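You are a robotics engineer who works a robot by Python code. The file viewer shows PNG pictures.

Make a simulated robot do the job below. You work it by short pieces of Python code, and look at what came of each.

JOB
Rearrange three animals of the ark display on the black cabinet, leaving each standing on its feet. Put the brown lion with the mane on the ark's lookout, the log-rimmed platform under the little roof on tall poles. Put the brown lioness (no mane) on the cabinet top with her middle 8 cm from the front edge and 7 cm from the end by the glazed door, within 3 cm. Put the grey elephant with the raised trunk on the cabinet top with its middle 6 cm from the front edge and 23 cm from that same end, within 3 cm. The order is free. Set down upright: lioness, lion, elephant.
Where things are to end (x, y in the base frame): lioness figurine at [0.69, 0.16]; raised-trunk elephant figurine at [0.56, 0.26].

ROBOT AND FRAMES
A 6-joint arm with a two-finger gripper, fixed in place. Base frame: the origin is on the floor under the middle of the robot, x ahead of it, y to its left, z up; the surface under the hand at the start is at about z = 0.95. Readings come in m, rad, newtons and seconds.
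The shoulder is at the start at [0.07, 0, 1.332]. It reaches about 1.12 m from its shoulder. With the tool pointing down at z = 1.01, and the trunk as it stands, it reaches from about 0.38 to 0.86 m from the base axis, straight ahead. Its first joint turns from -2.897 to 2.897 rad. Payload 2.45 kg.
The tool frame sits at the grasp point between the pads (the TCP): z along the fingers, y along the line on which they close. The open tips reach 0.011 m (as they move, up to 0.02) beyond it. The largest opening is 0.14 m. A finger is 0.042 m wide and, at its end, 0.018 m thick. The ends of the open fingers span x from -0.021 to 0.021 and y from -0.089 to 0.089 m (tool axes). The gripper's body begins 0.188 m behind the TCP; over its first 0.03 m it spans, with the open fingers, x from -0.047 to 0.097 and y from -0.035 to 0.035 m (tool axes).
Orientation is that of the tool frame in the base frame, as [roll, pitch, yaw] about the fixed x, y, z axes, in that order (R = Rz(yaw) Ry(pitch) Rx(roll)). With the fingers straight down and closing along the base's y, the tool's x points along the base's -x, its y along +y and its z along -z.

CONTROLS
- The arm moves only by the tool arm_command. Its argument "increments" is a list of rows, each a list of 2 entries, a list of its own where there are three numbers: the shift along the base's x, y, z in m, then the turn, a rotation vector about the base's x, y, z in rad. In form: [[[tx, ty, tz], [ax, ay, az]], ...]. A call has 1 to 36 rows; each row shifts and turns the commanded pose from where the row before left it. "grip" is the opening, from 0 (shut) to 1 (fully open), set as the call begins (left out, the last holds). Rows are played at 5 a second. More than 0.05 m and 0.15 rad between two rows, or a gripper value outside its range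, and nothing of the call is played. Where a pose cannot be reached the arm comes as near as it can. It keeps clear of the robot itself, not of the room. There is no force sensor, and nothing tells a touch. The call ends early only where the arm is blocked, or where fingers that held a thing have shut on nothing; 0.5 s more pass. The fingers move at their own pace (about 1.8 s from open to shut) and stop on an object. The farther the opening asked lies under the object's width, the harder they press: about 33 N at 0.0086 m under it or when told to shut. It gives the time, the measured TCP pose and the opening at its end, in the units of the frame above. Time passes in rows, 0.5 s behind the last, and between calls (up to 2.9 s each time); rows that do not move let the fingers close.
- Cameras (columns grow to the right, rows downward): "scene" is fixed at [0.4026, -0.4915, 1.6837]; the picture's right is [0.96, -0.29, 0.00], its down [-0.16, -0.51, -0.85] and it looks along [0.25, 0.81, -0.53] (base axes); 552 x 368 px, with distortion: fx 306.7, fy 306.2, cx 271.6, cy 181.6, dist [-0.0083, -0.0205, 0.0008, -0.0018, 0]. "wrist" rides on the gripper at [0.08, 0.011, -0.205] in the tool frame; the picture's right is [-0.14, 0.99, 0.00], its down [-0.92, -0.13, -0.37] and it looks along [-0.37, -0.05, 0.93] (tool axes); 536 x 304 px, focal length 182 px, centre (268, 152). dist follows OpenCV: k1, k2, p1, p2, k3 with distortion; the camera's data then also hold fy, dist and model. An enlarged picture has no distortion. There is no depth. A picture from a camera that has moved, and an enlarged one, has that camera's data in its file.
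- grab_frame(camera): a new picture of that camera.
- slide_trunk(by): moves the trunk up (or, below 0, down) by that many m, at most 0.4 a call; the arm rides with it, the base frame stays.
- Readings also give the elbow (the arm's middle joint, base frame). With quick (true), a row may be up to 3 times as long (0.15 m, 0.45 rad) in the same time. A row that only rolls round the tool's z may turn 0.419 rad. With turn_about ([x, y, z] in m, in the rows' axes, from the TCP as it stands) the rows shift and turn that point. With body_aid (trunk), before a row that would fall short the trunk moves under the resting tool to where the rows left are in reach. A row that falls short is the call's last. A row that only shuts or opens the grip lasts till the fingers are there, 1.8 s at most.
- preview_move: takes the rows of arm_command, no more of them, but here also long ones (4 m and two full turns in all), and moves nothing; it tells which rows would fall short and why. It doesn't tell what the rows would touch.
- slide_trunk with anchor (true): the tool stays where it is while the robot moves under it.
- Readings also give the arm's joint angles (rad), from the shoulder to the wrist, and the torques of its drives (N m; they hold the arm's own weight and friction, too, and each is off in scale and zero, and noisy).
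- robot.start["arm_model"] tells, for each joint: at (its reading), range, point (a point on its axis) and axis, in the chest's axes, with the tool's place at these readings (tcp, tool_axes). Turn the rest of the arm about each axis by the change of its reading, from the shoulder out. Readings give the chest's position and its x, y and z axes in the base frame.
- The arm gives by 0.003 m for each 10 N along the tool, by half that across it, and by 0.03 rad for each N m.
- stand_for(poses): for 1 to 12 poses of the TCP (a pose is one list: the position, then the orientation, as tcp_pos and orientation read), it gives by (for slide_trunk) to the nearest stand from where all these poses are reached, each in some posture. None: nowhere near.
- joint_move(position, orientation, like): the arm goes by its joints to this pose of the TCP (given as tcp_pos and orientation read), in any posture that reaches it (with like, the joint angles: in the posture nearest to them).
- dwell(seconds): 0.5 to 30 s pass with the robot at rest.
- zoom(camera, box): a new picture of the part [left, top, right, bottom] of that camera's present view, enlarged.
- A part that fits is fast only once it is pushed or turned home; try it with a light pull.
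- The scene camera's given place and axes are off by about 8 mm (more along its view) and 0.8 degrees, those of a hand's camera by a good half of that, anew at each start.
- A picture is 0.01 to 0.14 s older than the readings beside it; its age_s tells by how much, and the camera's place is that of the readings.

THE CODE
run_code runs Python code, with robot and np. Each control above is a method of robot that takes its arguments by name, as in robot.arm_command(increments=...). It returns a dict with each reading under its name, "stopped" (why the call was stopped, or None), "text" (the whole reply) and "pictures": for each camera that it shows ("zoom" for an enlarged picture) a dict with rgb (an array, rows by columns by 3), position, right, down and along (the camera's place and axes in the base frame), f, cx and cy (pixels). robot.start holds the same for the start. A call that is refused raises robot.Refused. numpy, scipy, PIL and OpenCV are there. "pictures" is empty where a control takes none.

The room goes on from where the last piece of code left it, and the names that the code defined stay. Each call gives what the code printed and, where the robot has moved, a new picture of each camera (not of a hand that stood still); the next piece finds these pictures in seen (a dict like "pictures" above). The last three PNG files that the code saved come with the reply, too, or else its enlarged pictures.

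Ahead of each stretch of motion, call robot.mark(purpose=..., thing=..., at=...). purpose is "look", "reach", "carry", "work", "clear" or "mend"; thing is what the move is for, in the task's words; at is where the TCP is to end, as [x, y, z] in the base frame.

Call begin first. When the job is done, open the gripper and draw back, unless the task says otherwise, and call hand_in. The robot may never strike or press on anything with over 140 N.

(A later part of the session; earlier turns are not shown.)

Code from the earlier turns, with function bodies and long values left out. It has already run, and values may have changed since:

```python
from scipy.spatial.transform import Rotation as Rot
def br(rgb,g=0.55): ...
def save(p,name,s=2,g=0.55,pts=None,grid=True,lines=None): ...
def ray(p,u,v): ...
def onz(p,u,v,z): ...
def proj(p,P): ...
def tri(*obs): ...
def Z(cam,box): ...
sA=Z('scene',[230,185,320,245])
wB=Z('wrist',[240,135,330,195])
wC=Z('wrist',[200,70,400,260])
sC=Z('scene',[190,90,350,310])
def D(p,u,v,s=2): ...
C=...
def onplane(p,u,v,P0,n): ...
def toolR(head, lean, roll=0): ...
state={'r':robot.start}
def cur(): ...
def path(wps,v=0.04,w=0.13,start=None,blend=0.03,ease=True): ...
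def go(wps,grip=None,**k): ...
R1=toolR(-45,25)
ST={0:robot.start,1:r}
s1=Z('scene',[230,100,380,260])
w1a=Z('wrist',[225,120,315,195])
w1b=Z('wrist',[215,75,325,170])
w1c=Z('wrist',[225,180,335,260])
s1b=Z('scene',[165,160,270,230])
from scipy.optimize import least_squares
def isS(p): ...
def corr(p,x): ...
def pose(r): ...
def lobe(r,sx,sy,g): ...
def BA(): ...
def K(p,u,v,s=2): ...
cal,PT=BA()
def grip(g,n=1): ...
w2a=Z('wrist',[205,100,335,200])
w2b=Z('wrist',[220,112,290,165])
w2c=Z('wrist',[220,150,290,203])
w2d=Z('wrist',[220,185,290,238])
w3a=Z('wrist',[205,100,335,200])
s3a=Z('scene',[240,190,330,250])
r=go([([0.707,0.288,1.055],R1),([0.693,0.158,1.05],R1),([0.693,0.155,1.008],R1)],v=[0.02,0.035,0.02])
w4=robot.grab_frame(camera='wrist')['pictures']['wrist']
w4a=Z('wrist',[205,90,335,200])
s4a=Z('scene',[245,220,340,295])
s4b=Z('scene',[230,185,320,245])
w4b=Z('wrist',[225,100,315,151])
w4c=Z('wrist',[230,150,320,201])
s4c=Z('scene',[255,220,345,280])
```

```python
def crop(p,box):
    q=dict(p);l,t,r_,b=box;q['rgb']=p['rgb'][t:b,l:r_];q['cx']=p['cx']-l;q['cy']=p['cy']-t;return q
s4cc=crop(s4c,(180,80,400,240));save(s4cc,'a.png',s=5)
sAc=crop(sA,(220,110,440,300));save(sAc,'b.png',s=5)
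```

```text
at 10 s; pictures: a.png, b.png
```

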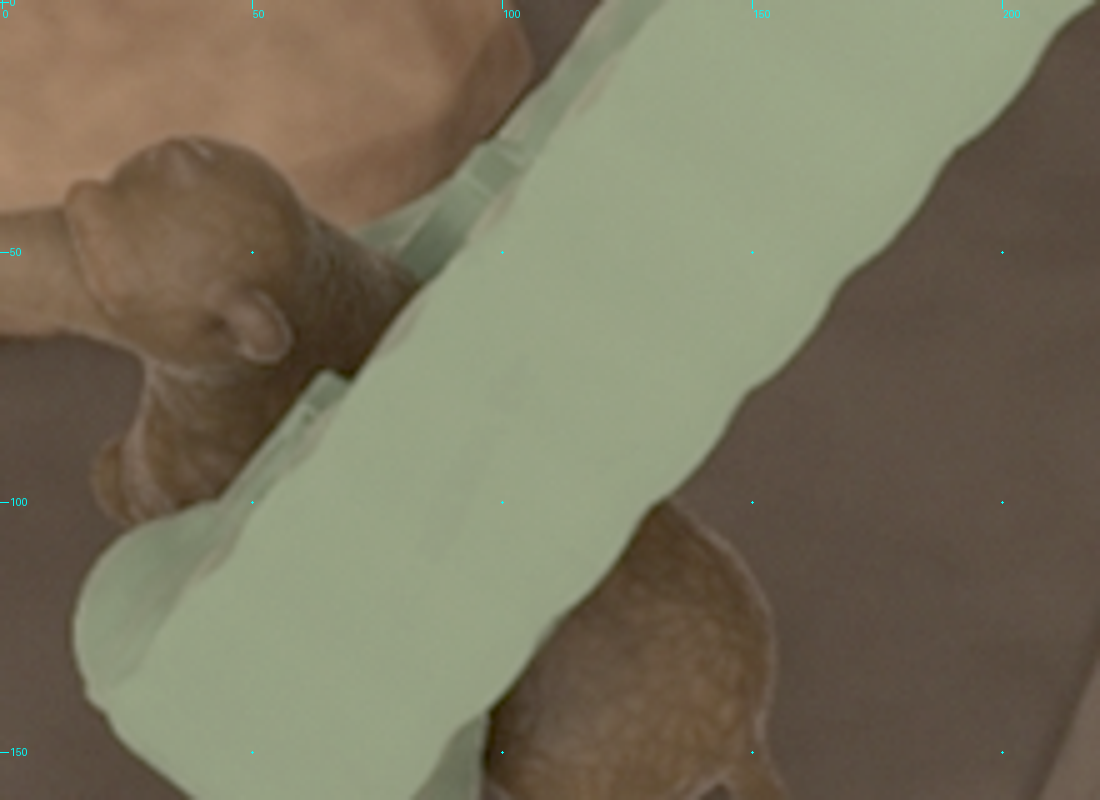

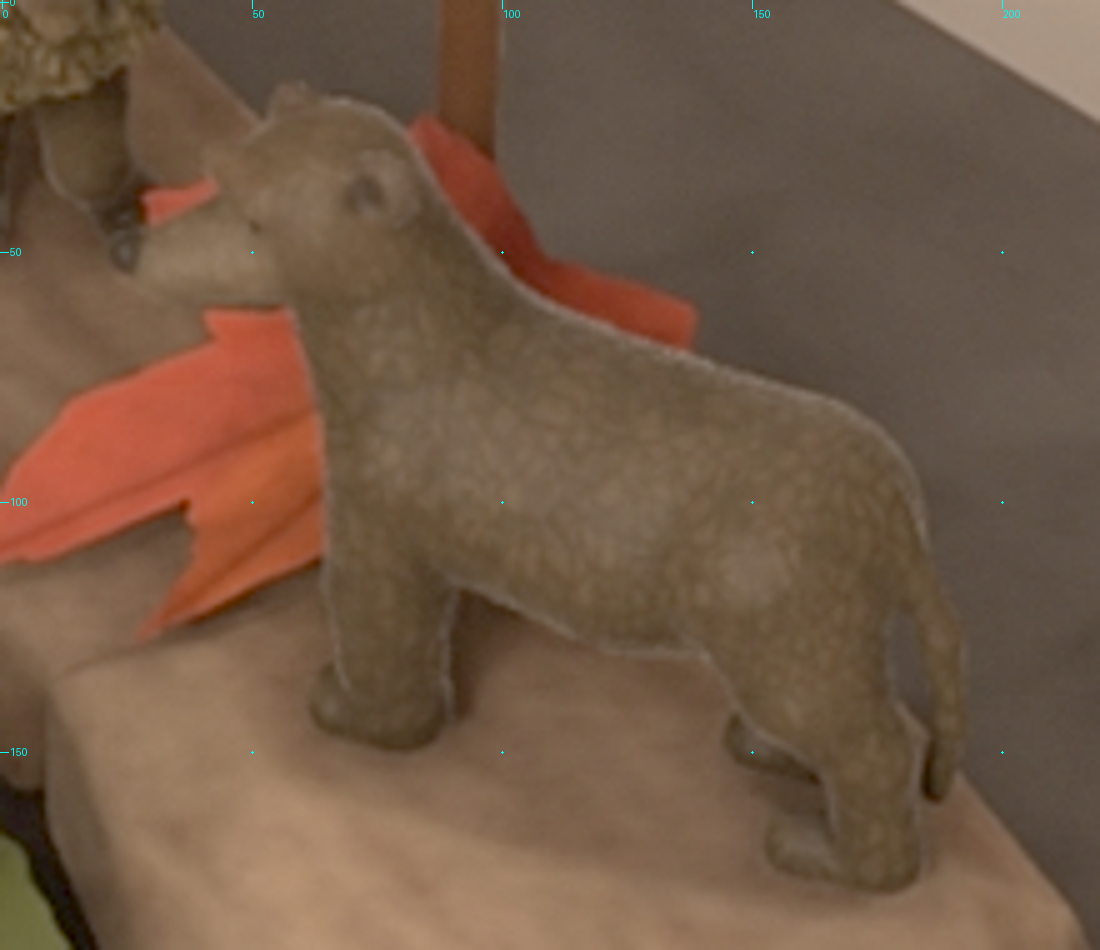

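```python
LB={'nose':[K(sAc,124,251,5),K(wB,374,391),K(w1a,643,331),K(w2c,918,440)],
'earL':[K(sAc,385,190,5),K(w1a,586,293),K(w2c,820,405)],
'earR':[K(sAc,292,95,5),K(w1a,558,353),K(w2c,763,508)],
'tail':[K(sAc,936,786,5),K(w1b,491,172),K(w2a,483,57)],
'RRheel':[K(w2b,555,72),K(w1b,470,215),K(sAc,828,752,5)],
'RLheel':[K(sAc,882,858,5),K(w2a,515,46),K(w1b,513,165)]}
LP={}
for k,v in LB.items():
    LP[k],e=tri(*v);print(k,LP[k],e)
LA={'nose':[K(s4a,458,206),K(s4b,652,689),K(w4c,742,440)],
'earL':[K(s4cc,252,322,5),K(w4c,720,292)],
'earR':[K(s4cc,185,160,5),K(w4c,662,466)],
'tail':[K(w4b,352,108)],'RRheel':[K(w4b,268,262)],'RLheel':[K(w4b,380,118)]}
for k,v in LA.items():
    if len(v)>1: print(k,tri(*v))
def fitrigid(LP,LA,c0,c1,r0=(0,0,0)):
    def res(x):
        R=Rot.from_rotvec(x[:3]);out=[]
        for k,obs in LA.items():
            P=R.apply(LP[k]-c0)+c1+x[3:]
            for q,u,v in obs:
                out+=list((proj(q,P)-[u,v])/q['f']*((P-q['position'])@q['along'])*1000)
        return out
    s=least_squares(res,np.r_[r0,0,0,0],loss='soft_l1');print(np.round(s.fun,1))
    R=Rot.from_rotvec(s.x[:3]);print('rotvec deg',np.degrees(s.x[:3]),'t',s.x[3:],'up',R.apply([0,0,1]),'tilt',np.degrees(np.arccos(R.apply([0,0,1])[2])))
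    return R,s.x[3:]
c0=pose(ST[3])[0];c1=pose(ST[4])[0]
RL,tL=fitrigid(LP,LA,c0,c1)
feet=np.array([[0.678,0.311,0.973],[0.684,0.330,0.973],[0.722,0.271,0.973],[0.724,0.291,0.973]])
print(RL.apply(feet-c0)+c1+tL)
```

```text
nose [0.6515 0.3216 1.0426] [0.0007, 0.0007, 0.0004, 0.0005]
earL [0.6783 0.3101 1.0533] [0.0004, 0.0005, 0.0007]
earR [0.6728 0.3266 1.0556] [0.0002, 0.0005, 0.0006]
tail [0.7319 0.271  0.9865] [0.0005, 0.0002, 0.0007]
RRheel [0.7257 0.2887 0.979 ] [0.001, 0.0002, 0.0009]
RLheel [0.7252 0.2691 0.979 ] [0.0004, 0.0007, 0.0005]
nose (array([0.6467, 0.1677, 1.0419]), [0.0004, 0.0005, 0.0009])
earL (array([0.6694, 0.1473, 1.0443]), [0.0007, 0.0007])
earR (array([0.6667, 0.1605, 1.0552]), [0.0012, 0.0012])
[-0.1 -0.5 -0.3 -0.5  0.4 -0.8  0.1 -0.7  0.1 -0.8 -0.2 -1.4  0.5 -1.
  0.1 -0.2  0.2 -0.4 -0.3  0.4]
rotvec deg [ 33.4668  -3.2291 -11.3824] t [ 0.0044 -0.0048 -0.001 ] up [-0.109  -0.542   0.8333] tilt 33.56502307422626
[[0.6782 0.1915 0.9779]
 [0.6873 0.2058 0.9884]
 [0.7145 0.15   0.9557]
 [0.7199 0.1659 0.9667]]
at 10 s; pictures: none, as the robot has not moved
```

```python
def upright(R):
    up=R.apply([0,0,1]);ax=np.cross(up,[0,0,1]);return Rot.from_rotvec(ax/np.linalg.norm(ax)*np.arccos(up[2]))
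p,Rc=cur()
for yaw in (0,-10,-20):
    Rn=Rot.from_euler('z',yaw,degrees=True)*upright(RL)*Rc
    wc=p+Rn.apply([0,0,-0.32]);print(yaw,Rn.as_matrix().T,'wrist',wc,wc@[.711,.703,0],'cam',p+Rn.apply([0.1,0,-0.21]))
    rows,Q,RR=path([(p+[0,0,0.002],Rn)],w=0.1)
    print(robot.preview_move(increments=rows)['text'])
print('cab back n',PT['cabBR']@[.711,.703,0])
w4e=Z('wrist',[205,90,335,200]);save(w4e,'a.png',g=0.45)
w4f=Z('wrist',[280,45,370,96]);save(w4f,'b.png')
w4g=Z('wrist',[60,95,150,146]);save(w4g,'c.png')
```

```text
0 [[ 0.6081 -0.7907 -0.0698]
 [-0.6835 -0.5663  0.4606]
 [-0.4038 -0.2324 -0.8848]] wrist [0.8214 0.2276 1.2936] 0.7440014041828812 cam [0.8378 0.1229 1.1892]
every row is in reach
-10 [[ 0.4616 -0.8843 -0.0698]
 [-0.7714 -0.439   0.4606]
 [-0.438  -0.1588 -0.8848]] wrist [0.8324 0.204  1.2936] 0.7352199225748131 cam [0.8303 0.0981 1.1892]
every row is in reach
-20 [[ 0.301  -0.9511 -0.0698]
 [-0.8359 -0.2984  0.4606]
 [-0.4589 -0.0803 -0.8848]] wrist [0.8391 0.1789 1.2936] 0.7223254098308723 cam [0.8187 0.075  1.1892]
every row is in reach
cab back n 0.841891757526956
at 10 s; pictures: scene, wrist, a.png, b.png, c.png
```

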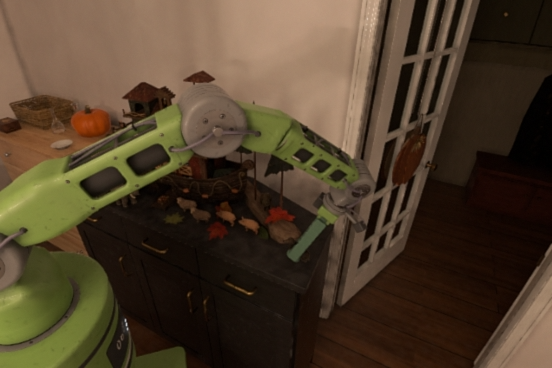

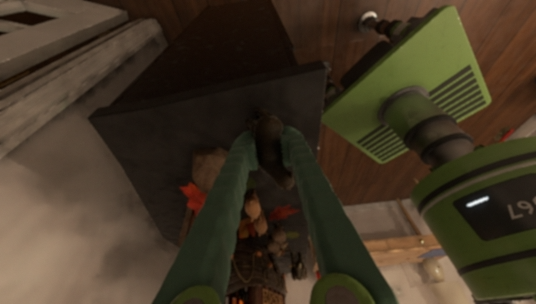

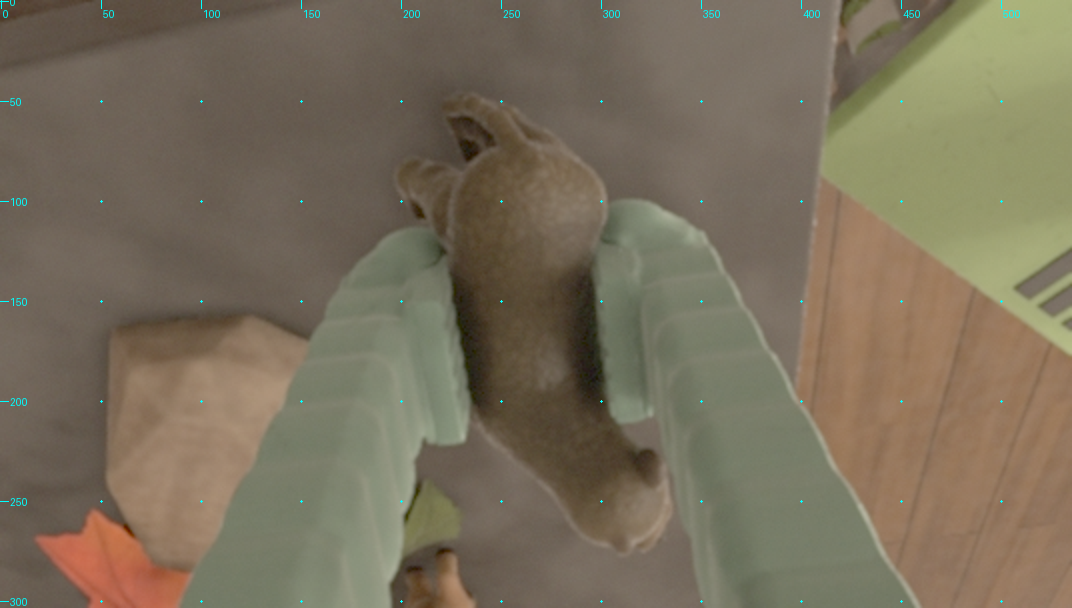

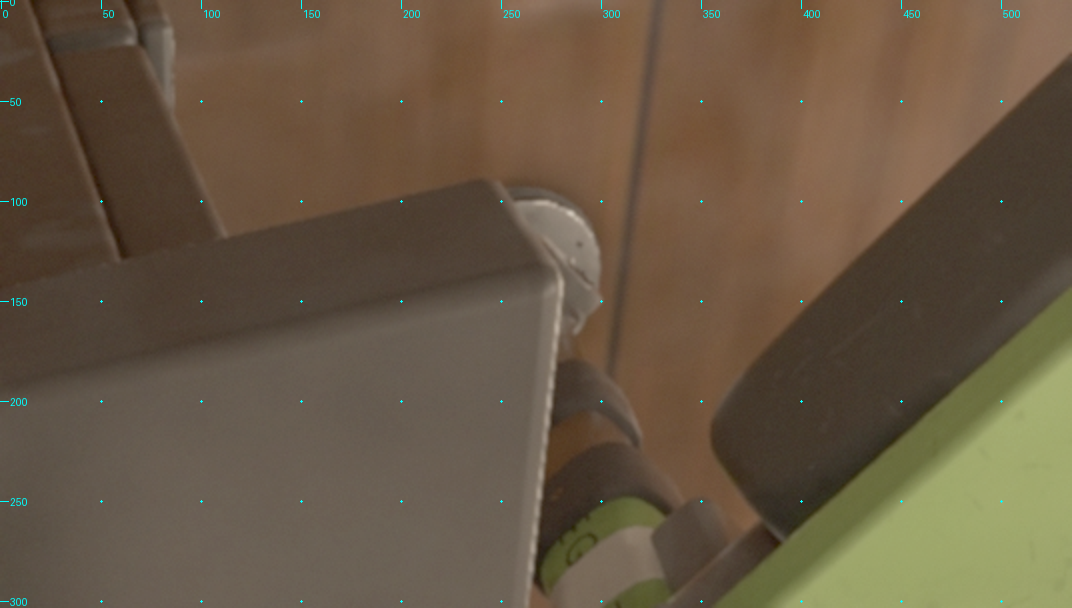

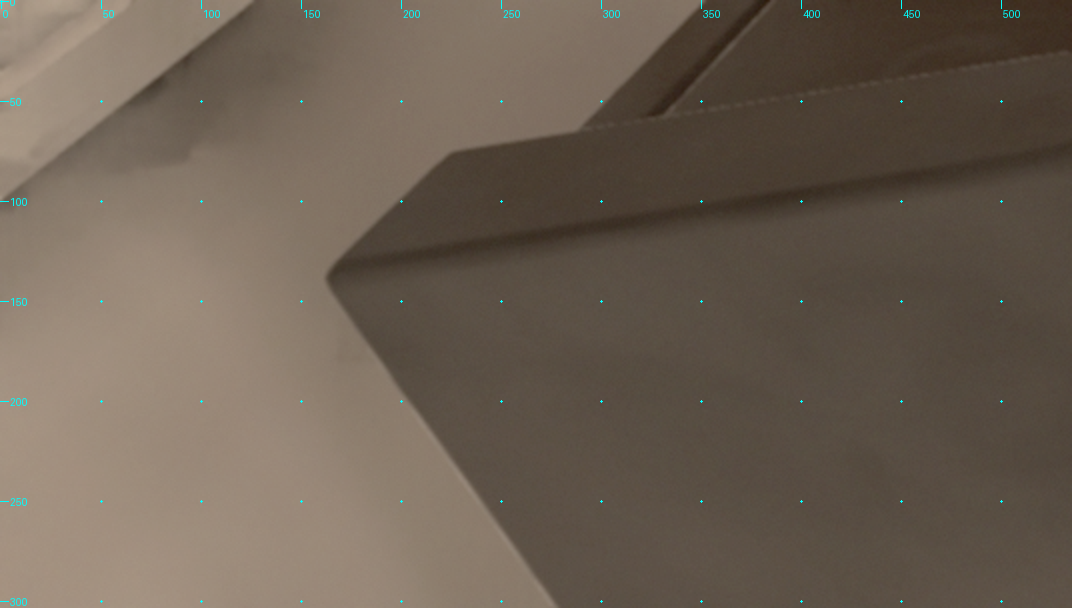

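```python
C['cabBR'].append(D(w4g,326,275))
C['cabFR']=[D(s4a,676,685),D(w4f,553,275)]
C['hoof']=[D(s4b,318,609),D(w4c,283,467)]
C['lf4']=[D(s4b,803,396),D(w4a,36,537),D(w2b,222,250)]
C['lf5']=[D(s4b,771,446),D(w4a,92,509),D(w2b,353,203)]
C['lionessnose'].append(D(w2c,918,440))
C['lsEarL']=[D(sAc,385,190,5),D(w1a,586,293),D(w2c,820,405)]
C['lionnose']=[D(sA,466,203),D(w1a,482,441),D(w2d,622,228)]
import io,contextlib
with contextlib.redirect_stdout(io.StringIO()) as f: cal2,PT2=BA()
print('\n'.join(l for l in f.getvalue().split('\n') if l.split(' ')[0] in('cal','','cabBR','cabFR','hoof','lf4','lf5','lionnose','lionessnose','polebase','lp1','lp2')))
p,Rc=cur()
dR=Rot.from_euler('z',-5,degrees=True)*upright(RL);R1b=dR*Rc
off=dR.apply(RL.apply(np.array([0.698,0.299,1.013])-c0)+tL);fz=dR.apply(RL.apply(feet-c0)+tL);print(off,fz)
tgt=np.array([0.687-off[0],0.159-off[1],0.947-fz[:,2].mean()]);print(tgt)
robot.mark(purpose='carry',thing='lioness figurine',at=tgt.tolist())
r=go([([tgt[0],tgt[1],1.008],R1b)],w=0.09);ST[5]=r
w5b=Z('wrist',[225,100,315,151]);save(w5b,'b.png',g=0.45)
w5c=Z('wrist',[230,150,320,201]);save(w5c,'c.png',g=0.45)
s5=Z('scene',[255,220,345,280]);s5c=crop(s5,(130,70,400,300));save(s5c,'a.png',s=4)
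```

```text
cal [-0.0005 -0.0014  0.0117  0.0088  0.0035 -0.0094 -0.0017  0.0033 -0.0027
 -0.0067  0.0044  0.0016  0.0008  0.0012  0.0028] cost 16.67518076560361
polebase [0.6437 0.4914 0.974 ] [ 0. -0. -0. -0.]
lionnose [0.6594 0.3707 1.0459] [ 0.2  0.4  0.6  1.  -0.6 -0.4]
lionessnose [0.6517 0.3218 1.0418] [ 0.   0.2 -0.6 -0.2 -0.4  0.5 -0.2 -0. ]
lp1 [0.4701 0.6749 1.2468] [ 0.2 -0.1 -0.1 -0.2]
lp2 [0.513  0.6416 1.2471] [ 0.5 -0.4 -0.1 -0.7]
cabBR [0.893  0.2941 0.9461] [-0.6  0.5  0.1  1.8 -0.   0.4  0.3 -0.5]
cabFR [0.6778 0.0539 0.947 ] [-0.4 -0.3  0.  -0.5]
hoof [0.6005 0.3216 0.948 ] [ 0.   0.1 -0.1  0.1]
lf4 [0.7481 0.3228 0.9923] [ 0.1  0.   0.6  0.5 -0.6 -0.4]
lf5 [0.7361 0.316  0.9819] [-0.  -0.2  0.8  0.5 -0.7 -0.7]
  0.2  1.  -0.1  0.7]

[-0.0016 -0.0006 -0.0063] [[-0.0173  0.0166 -0.0463]
 [-0.0061  0.0331 -0.0463]
 [ 0.0133 -0.0344 -0.0463]
 [ 0.021  -0.0158 -0.0463]]
[0.6886 0.1596 0.9933]
8 rows clock: 12.1
tcp_pos: [0.6873, 0.1613, 1.0057]
orientation: [2.665, 0.072, -0.998]
grip_width: 0.0297
joint angles: [-0.288, 1.323, 0.0, 0.627, -0.065, 1.67, -1.862]
joint torques: [-0.38, -30.29, -1.48, -7.19, -0.16, 1.05, -0.01]
elbow: [0.4681, 0.116, 1.3977]
joints allow a turn about the tool's z of: [4.712, -1.047]
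trunk travel left (down, up): [-0.142, 0.088]
chest position: [0.04, 0.0004, 1.3323]
chest axes: [[1.0, -0.0001, -0.0002], [0.0001, 1.0, -0.0002], [0.0002, 0.0002, 1.0]]
at 12 s; pictures: scene, wrist, b.png, c.png, a.png
```

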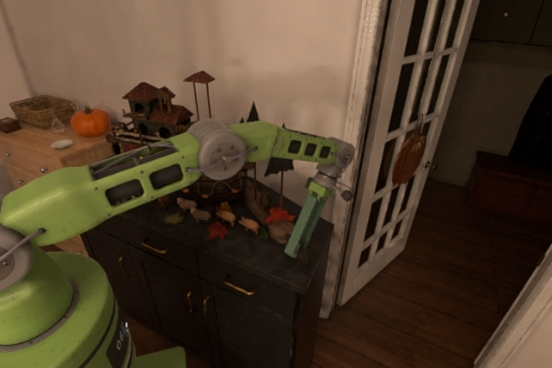

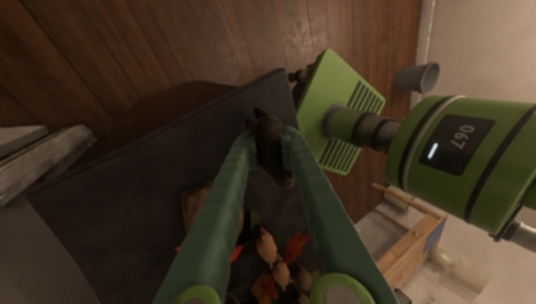

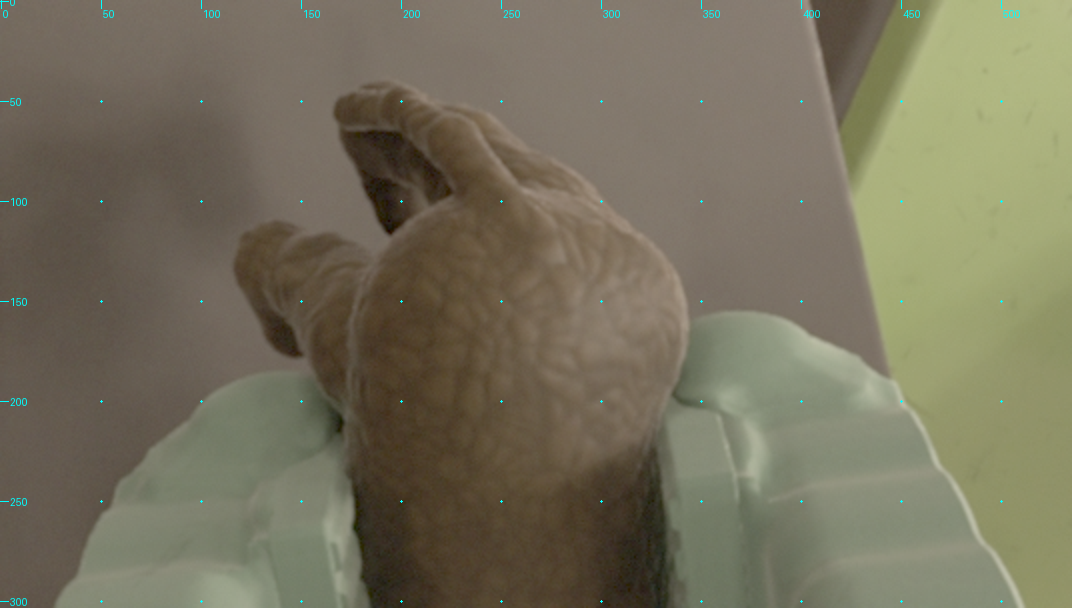

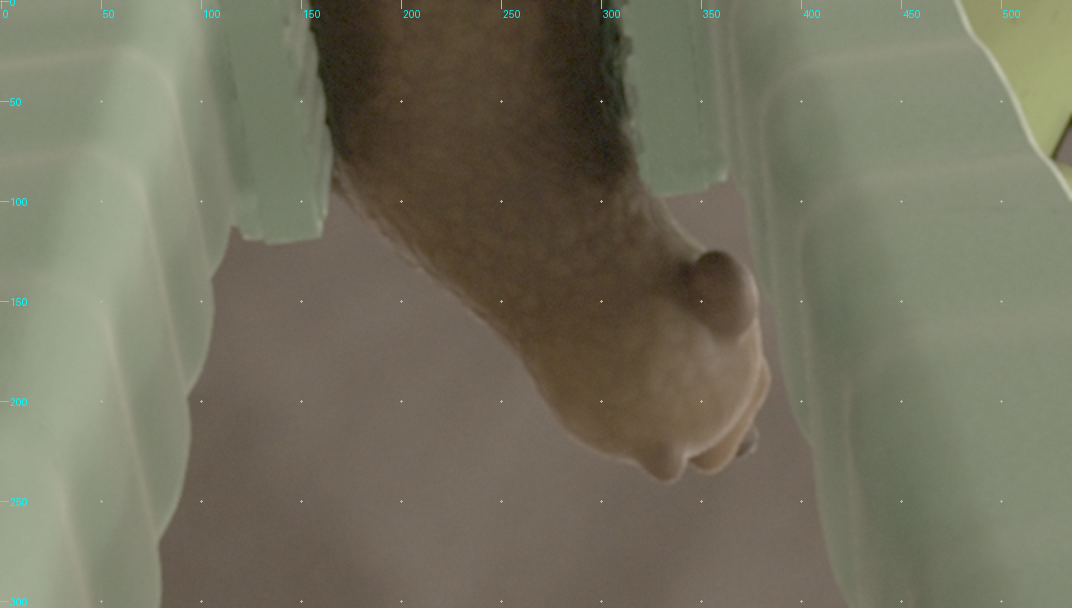

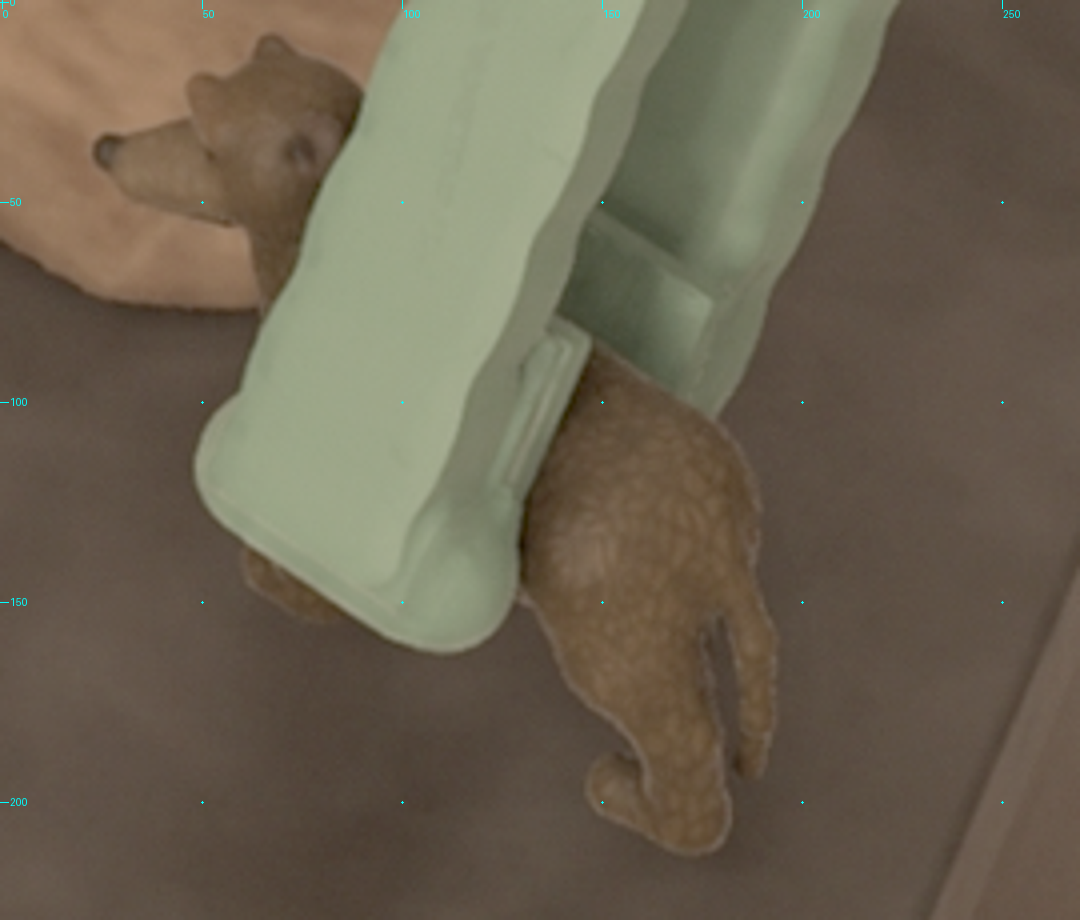

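```python
cal,PT=cal2,PT2
LB={'nose':[K(sAc,124,251,5),K(wB,374,391),K(w1a,643,331),K(w2c,918,440)],
'earL':[K(sAc,385,190,5),K(w1a,586,293),K(w2c,820,405)],
'earR':[K(sAc,292,95,5),K(w1a,558,353),K(w2c,763,508)],
'tail':[K(sAc,936,786,5),K(w1b,491,172),K(w2a,483,57)],
'RRheel':[K(w2b,555,72),K(w1b,470,215),K(sAc,828,752,5)],
'RLheel':[K(sAc,882,858,5),K(w2a,515,46),K(w1b,513,165)]}
LP={k:tri(*v)[0] for k,v in LB.items()};print(LP)
LA={'nose':[K(s5c,106,152,4),K(w5c,742,440)],
'earL':[K(s5c,312,153,4),K(w5c,720,292)],
'earR':[K(s5c,272,48,4),K(w5c,662,466)],
'tail':[K(w5b,352,108),K(s5c,750,765,4)],'RRheel':[K(w5b,268,262)],'RLheel':[K(w5b,380,118),K(s5c,692,820,4)]}
c1=pose(ST[5])[0]
R5,t5=fitrigid(LP,LA,c0,c1)
feet[:,2]=0.9725
print(R5.apply(feet-c0)+c1+t5)
print(tri(*LA['RLheel']),tri(*LA['tail']))
q=corr(s5c,cal);print('heel radius',37/4/q['f']*np.linalg.norm(c1-q['position']))
```

```text
{'nose': array([0.6516, 0.3218, 1.0416]), 'earL': array([0.6784, 0.3103, 1.0523]), 'earR': array([0.6729, 0.3268, 1.0546]), 'tail': array([0.732 , 0.2711, 0.9861]), 'RRheel': array([0.7258, 0.2888, 0.9787]), 'RLheel': array([0.7253, 0.2693, 0.9786])}
[-0.2  0.5 -0.2  0.2  1.3  0.2  0.   0.3  0.1  0.4  0.2  0.1  0.4 -0.
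 -0.1 -0.   0.2 -0.2 -0.2  0.6  0.1 -0.3]
rotvec deg [  0.3122  -0.6496 -17.0724] t [ 0.0044 -0.0045  0.0029] up [-0.012  -0.0037  0.9999] tilt 0.7181145056055752
[[0.6712 0.1789 0.9603]
 [0.6825 0.1953 0.9605]
 [0.7015 0.1277 0.9605]
 [0.7093 0.1462 0.9607]]
(array([0.704 , 0.1246, 0.9666]), [0.0002, 0.0002]) (array([0.7112, 0.125 , 0.974 ]), [0.0, 0.0])
heel radius 0.004796576617104654
at 12 s; pictures: none, as the robot has not moved
```

```python
robot.mark(purpose='carry',thing='lioness figurine',at=[0.688,0.161,0.991])
r=robot.arm_command(increments=[[[0,0,-0.007],[0,0,0]],[[0,0,-0.005],[0,0,0]],[[0,0,-0.0025],[0,0,0]]]);state['r']=r;print(r['text']);ST[6]=r
w6b=Z('wrist',[225,100,315,151]);save(w6b,'b.png',g=0.45)
s6=Z('scene',[255,220,345,280]);s6c=crop(s6,(130,70,400,320));save(s6c,'a.png',s=4)
```

```text
clock: 13.1
tcp_pos: [0.6894, 0.1617, 0.9918]
orientation: [2.666, 0.075, -1.0]
grip_width: 0.0297
joint angles: [-0.286, 1.354, 0.0, 0.604, -0.063, 1.662, -1.862]
joint torques: [-0.28, -30.76, -1.02, -7.1, -0.14, 0.93, 0.03]
elbow: [0.4691, 0.1155, 1.3827]
joints allow a turn about the tool's z of: [4.712, -1.047]
trunk travel left (down, up): [-0.142, 0.088]
chest position: [0.0397, 0.0002, 1.3323]
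chest axes: [[1.0, 0.0, 0.0], [0.0, 1.0, -0.0001], [0.0, 0.0001, 1.0]]
at 13 s; pictures: scene, wrist, b.png, a.png
```

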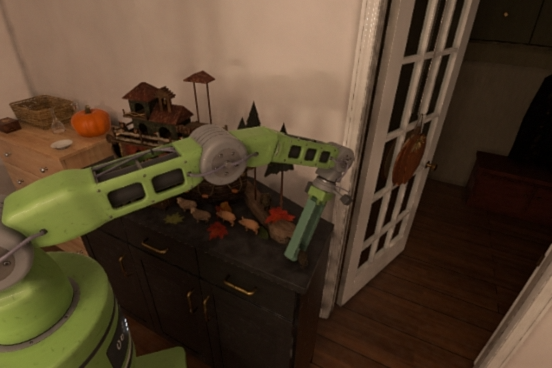

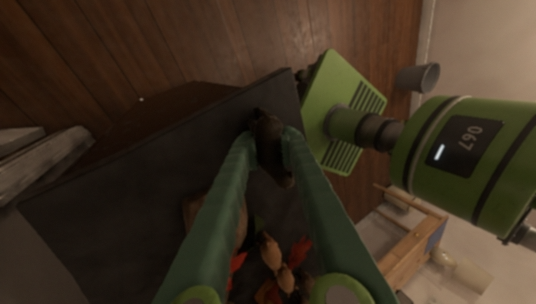

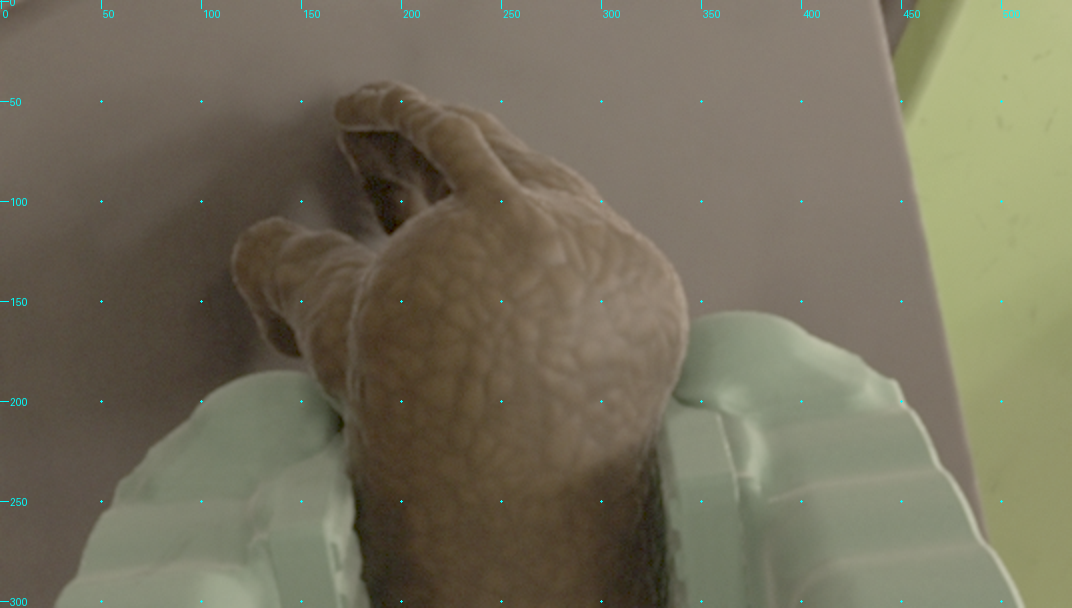

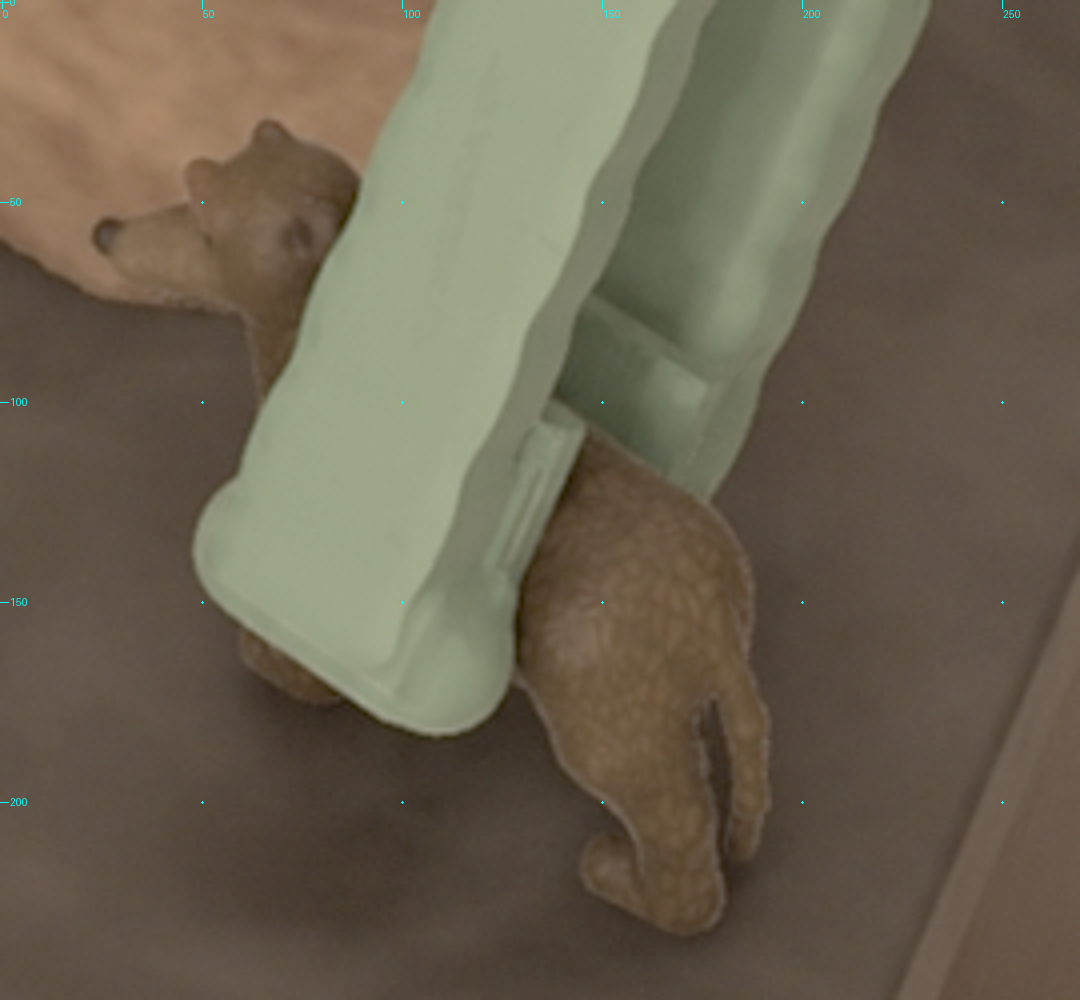

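```python
p5,R5t=pose(ST[5])
for k in LP: print(k,R5t.inv().apply(R5.apply(LP[k]-c0)+t5))
p,Rc=cur()
robot.mark(purpose='clear',thing='lioness figurine',at=(p+Rc.apply([0.015,0,-0.075])).tolist())
r=grip(0.40);ST[7]=r
w7=Z('wrist',[205,90,335,200]);save(w7,'b.png',g=0.45)
s7=Z('scene',[255,220,345,280]);s7c=crop(s7,(130,70,400,320));save(s7c,'a.png',s=4)
```

```text
nose [-0.0524  0.0211 -0.0113]
earL [-0.0254  0.0196 -0.0266]
earR [-0.0404  0.0123 -0.0319]
tail [ 0.0456 -0.0131  0.0251]
RRheel [ 0.0301 -0.0255  0.0283]
RLheel [ 0.0423 -0.0117  0.0346]
clock: 14.1
tcp_pos: [0.6881, 0.16, 0.9913]
orientation: [2.667, 0.077, -1.001]
grip_width: 0.0565
joint angles: [-0.286, 1.349, 0.0, 0.611, -0.065, 1.658, -1.864]
joint torques: [-0.23, -29.29, -1.01, -7.25, -0.16, 0.8, 0.05]
elbow: [0.4673, 0.1177, 1.3847]
joints allow a turn about the tool's z of: [4.712, -1.047]
trunk travel left (down, up): [-0.142, 0.088]
chest position: [0.0397, 0.0001, 1.3323]
chest axes: [[1.0, 0.0, 0.0], [0.0, 1.0, 0.0], [0.0, 0.0, 1.0]]
at 14 s; pictures: scene, wrist, b.png, a.png
```

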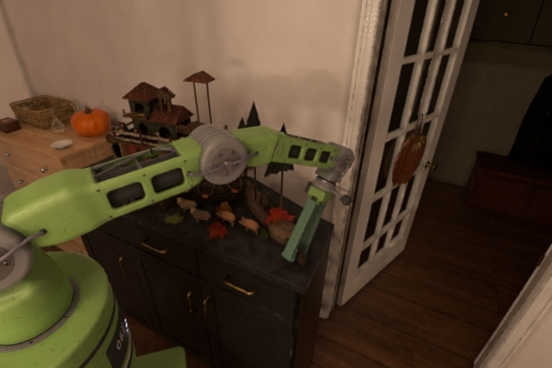

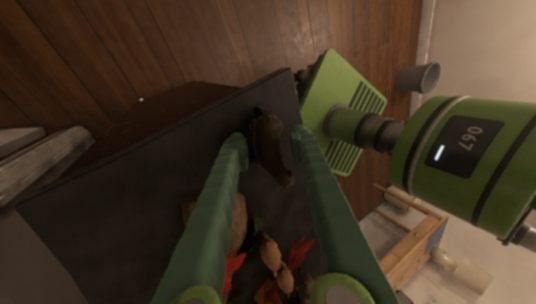

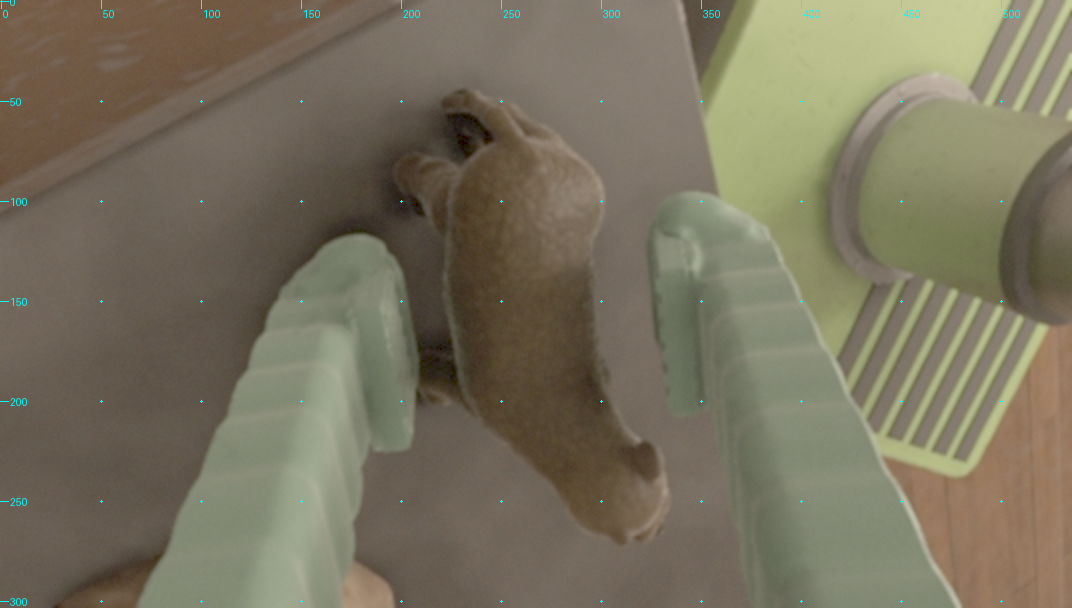

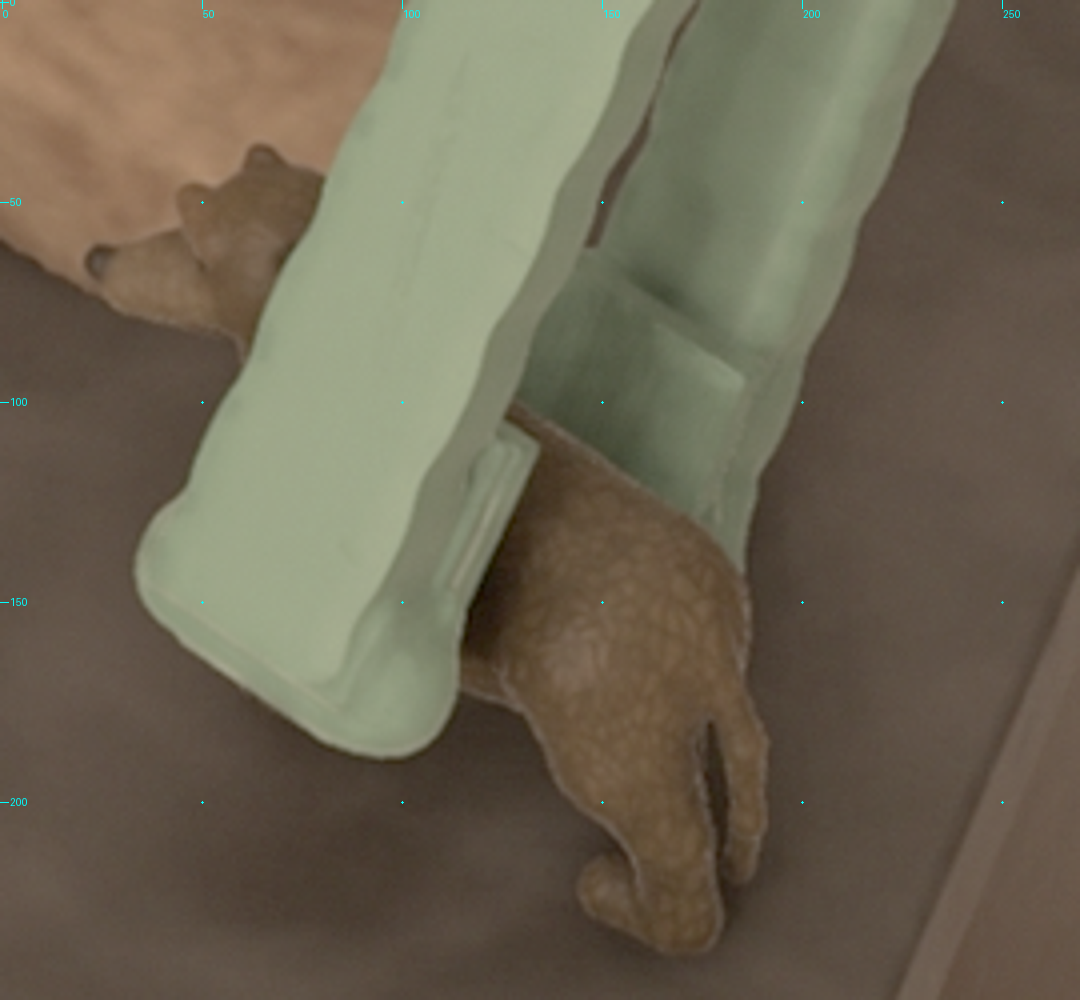

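```python
print('lion FR foot',tri(K(sA,428,314),K(wB,598,306)))
print('lion RR foot',tri(K(sA,382,233),K(wB,712,287)))
print('lion FL foot',tri(K(sA,484,300),K(w1a,388,325)))
print('mane centre',tri(K(sA,448,185),K(wB,597,376)))
print('earL',tri(K(sA,470,133),K(w2d,457,335)))
print('rump',tri(K(sA,402,135),K(wB,700,352)))
for nm,uv in {'maneL':(509,180),'maneR':(387,190),'manetop':(455,104),'manebot':(440,265)}.items(): print(nm,onplane(*K(sA,*uv),[0.66,0.405,1.025],ray(*K(sA,448,185))[1]))
for nm,uv in {'maneL':(603,434),'maneR':(590,320),'maneBack':(654,368),'maneFront':(528,362),'bodyL':(675,391),'bodyR':(665,322),'rear':(738,350),'tail':(749,372)}.items(): print(nm,onz(*K(wB,*uv),1.02 if 'mane' in nm else 1.012))
print('t3 L',tri(K(sC,667,366,2.5),K(wB,622,500)),tri(K(sC,667,366,2.5),K(wB,622,500),K(w1c,340,340)))
print('t3 R',tri(K(sC,790,335,2.5),K(wC,455,465)),tri(K(s1,499,323),K(w1c,153,436)))
print('t3 near',tri(K(s1,470,327),K(w1c,318,424)))
n=np.array([0.58,0.81,0])
for nm,uv in {'t2tip':(621,46),'t2L':(578,268),'t2R':(676,247),'t2b':(625,260)}.items():
    print(nm,onplane(*K(sC,*uv,2.5),[0.644,0.491,0],n))
print('t2R tri',tri(K(sC,676,247,2.5),K(wC,583,402)))
print('bow knob',tri(K(s1b,880,55),K(wB,895,400)))
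print('bow stem',onplane(*K(s1b,865,110),[0.62,0.49,0],n),onplane(*K(s1b,855,280),[0.62,0.49,0],n),onplane(*K(s1b,770,450),[0.62,0.49,0],n))
save(crop(wB,(230,110,420,240)),'a.png',s=6,g=0.45)
save(crop(sA,(140,30,300,180)),'b.png',s=6,g=0.45)
w7f=robot.grab_frame(camera='wrist')['pictures']['wrist'];save(w7f,'c.png')
print('casing foot',onz(*K(w4,336,92),0),onz(*K(w4,312,38),0),onz(*K(w4,312,38),0)@[.711,.703,0])
```

```text
lion FR foot (array([0.6608, 0.4137, 0.9756]), [0.001, 0.001])
lion RR foot (array([0.6591, 0.4605, 0.9743]), [0.0012, 0.0012])
lion FL foot (array([0.6711, 0.3936, 0.9947]), [0.0019, 0.0019])
mane centre (array([0.6646, 0.4068, 1.0277]), [0.0004, 0.0004])
earL (array([0.6676, 0.3951, 1.053 ]), [0.0003, 0.0003])
rump (array([0.6625, 0.4473, 1.0204]), [0.0015, 0.0015])
maneL [0.6819 0.4017 1.0293]
maneR [0.6463 0.4103 1.0268]
manetop [0.67   0.4189 1.0479]
manebot [0.6579 0.3935 1.0085]
maneL [0.6954 0.4074 1.02  ]
maneR [0.6449 0.4069 1.02  ]
maneBack [0.669  0.4295 1.02  ]
maneFront [0.6596 0.3815 1.02  ]
bodyL [0.6847 0.4378 1.012 ]
bodyR [0.6539 0.4362 1.012 ]
rear [0.6701 0.4635 1.012 ]
tail [0.6804 0.4672 1.012 ]
t3 L (array([0.6557, 0.4035, 1.1308]), [0.0005, 0.0005]) (array([0.657 , 0.4049, 1.1297]), [0.0007, 0.0016, 0.0016])
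t3 R (array([0.731 , 0.3289, 1.1861]), [0.004, 0.004]) (array([0.738 , 0.3399, 1.1822]), [0.0004, 0.0004])
t3 near (array([0.714 , 0.3344, 1.1817]), [0.003, 0.003])
t2tip [0.6442 0.4909 1.3743]
t2L [0.6078 0.5169 1.1738]
t2R [0.6814 0.4642 1.2086]
t2b [0.6438 0.4912 1.1888]
t2R tri (array([0.6701, 0.4582, 1.2036]), [0.0124, 0.0124])
bow knob (array([0.6226, 0.4912, 1.1379]), [0.0029, 0.0029])
bow stem [0.6148 0.4938 1.1135] [0.6095 0.4975 1.0407] [0.5783 0.5198 0.9551]
casing foot [0.9859 0.5947 0.    ] [1.0704 0.5033 0.    ] 1.1148308635396804
at 14 s; pictures: a.png, b.png, c.png
```

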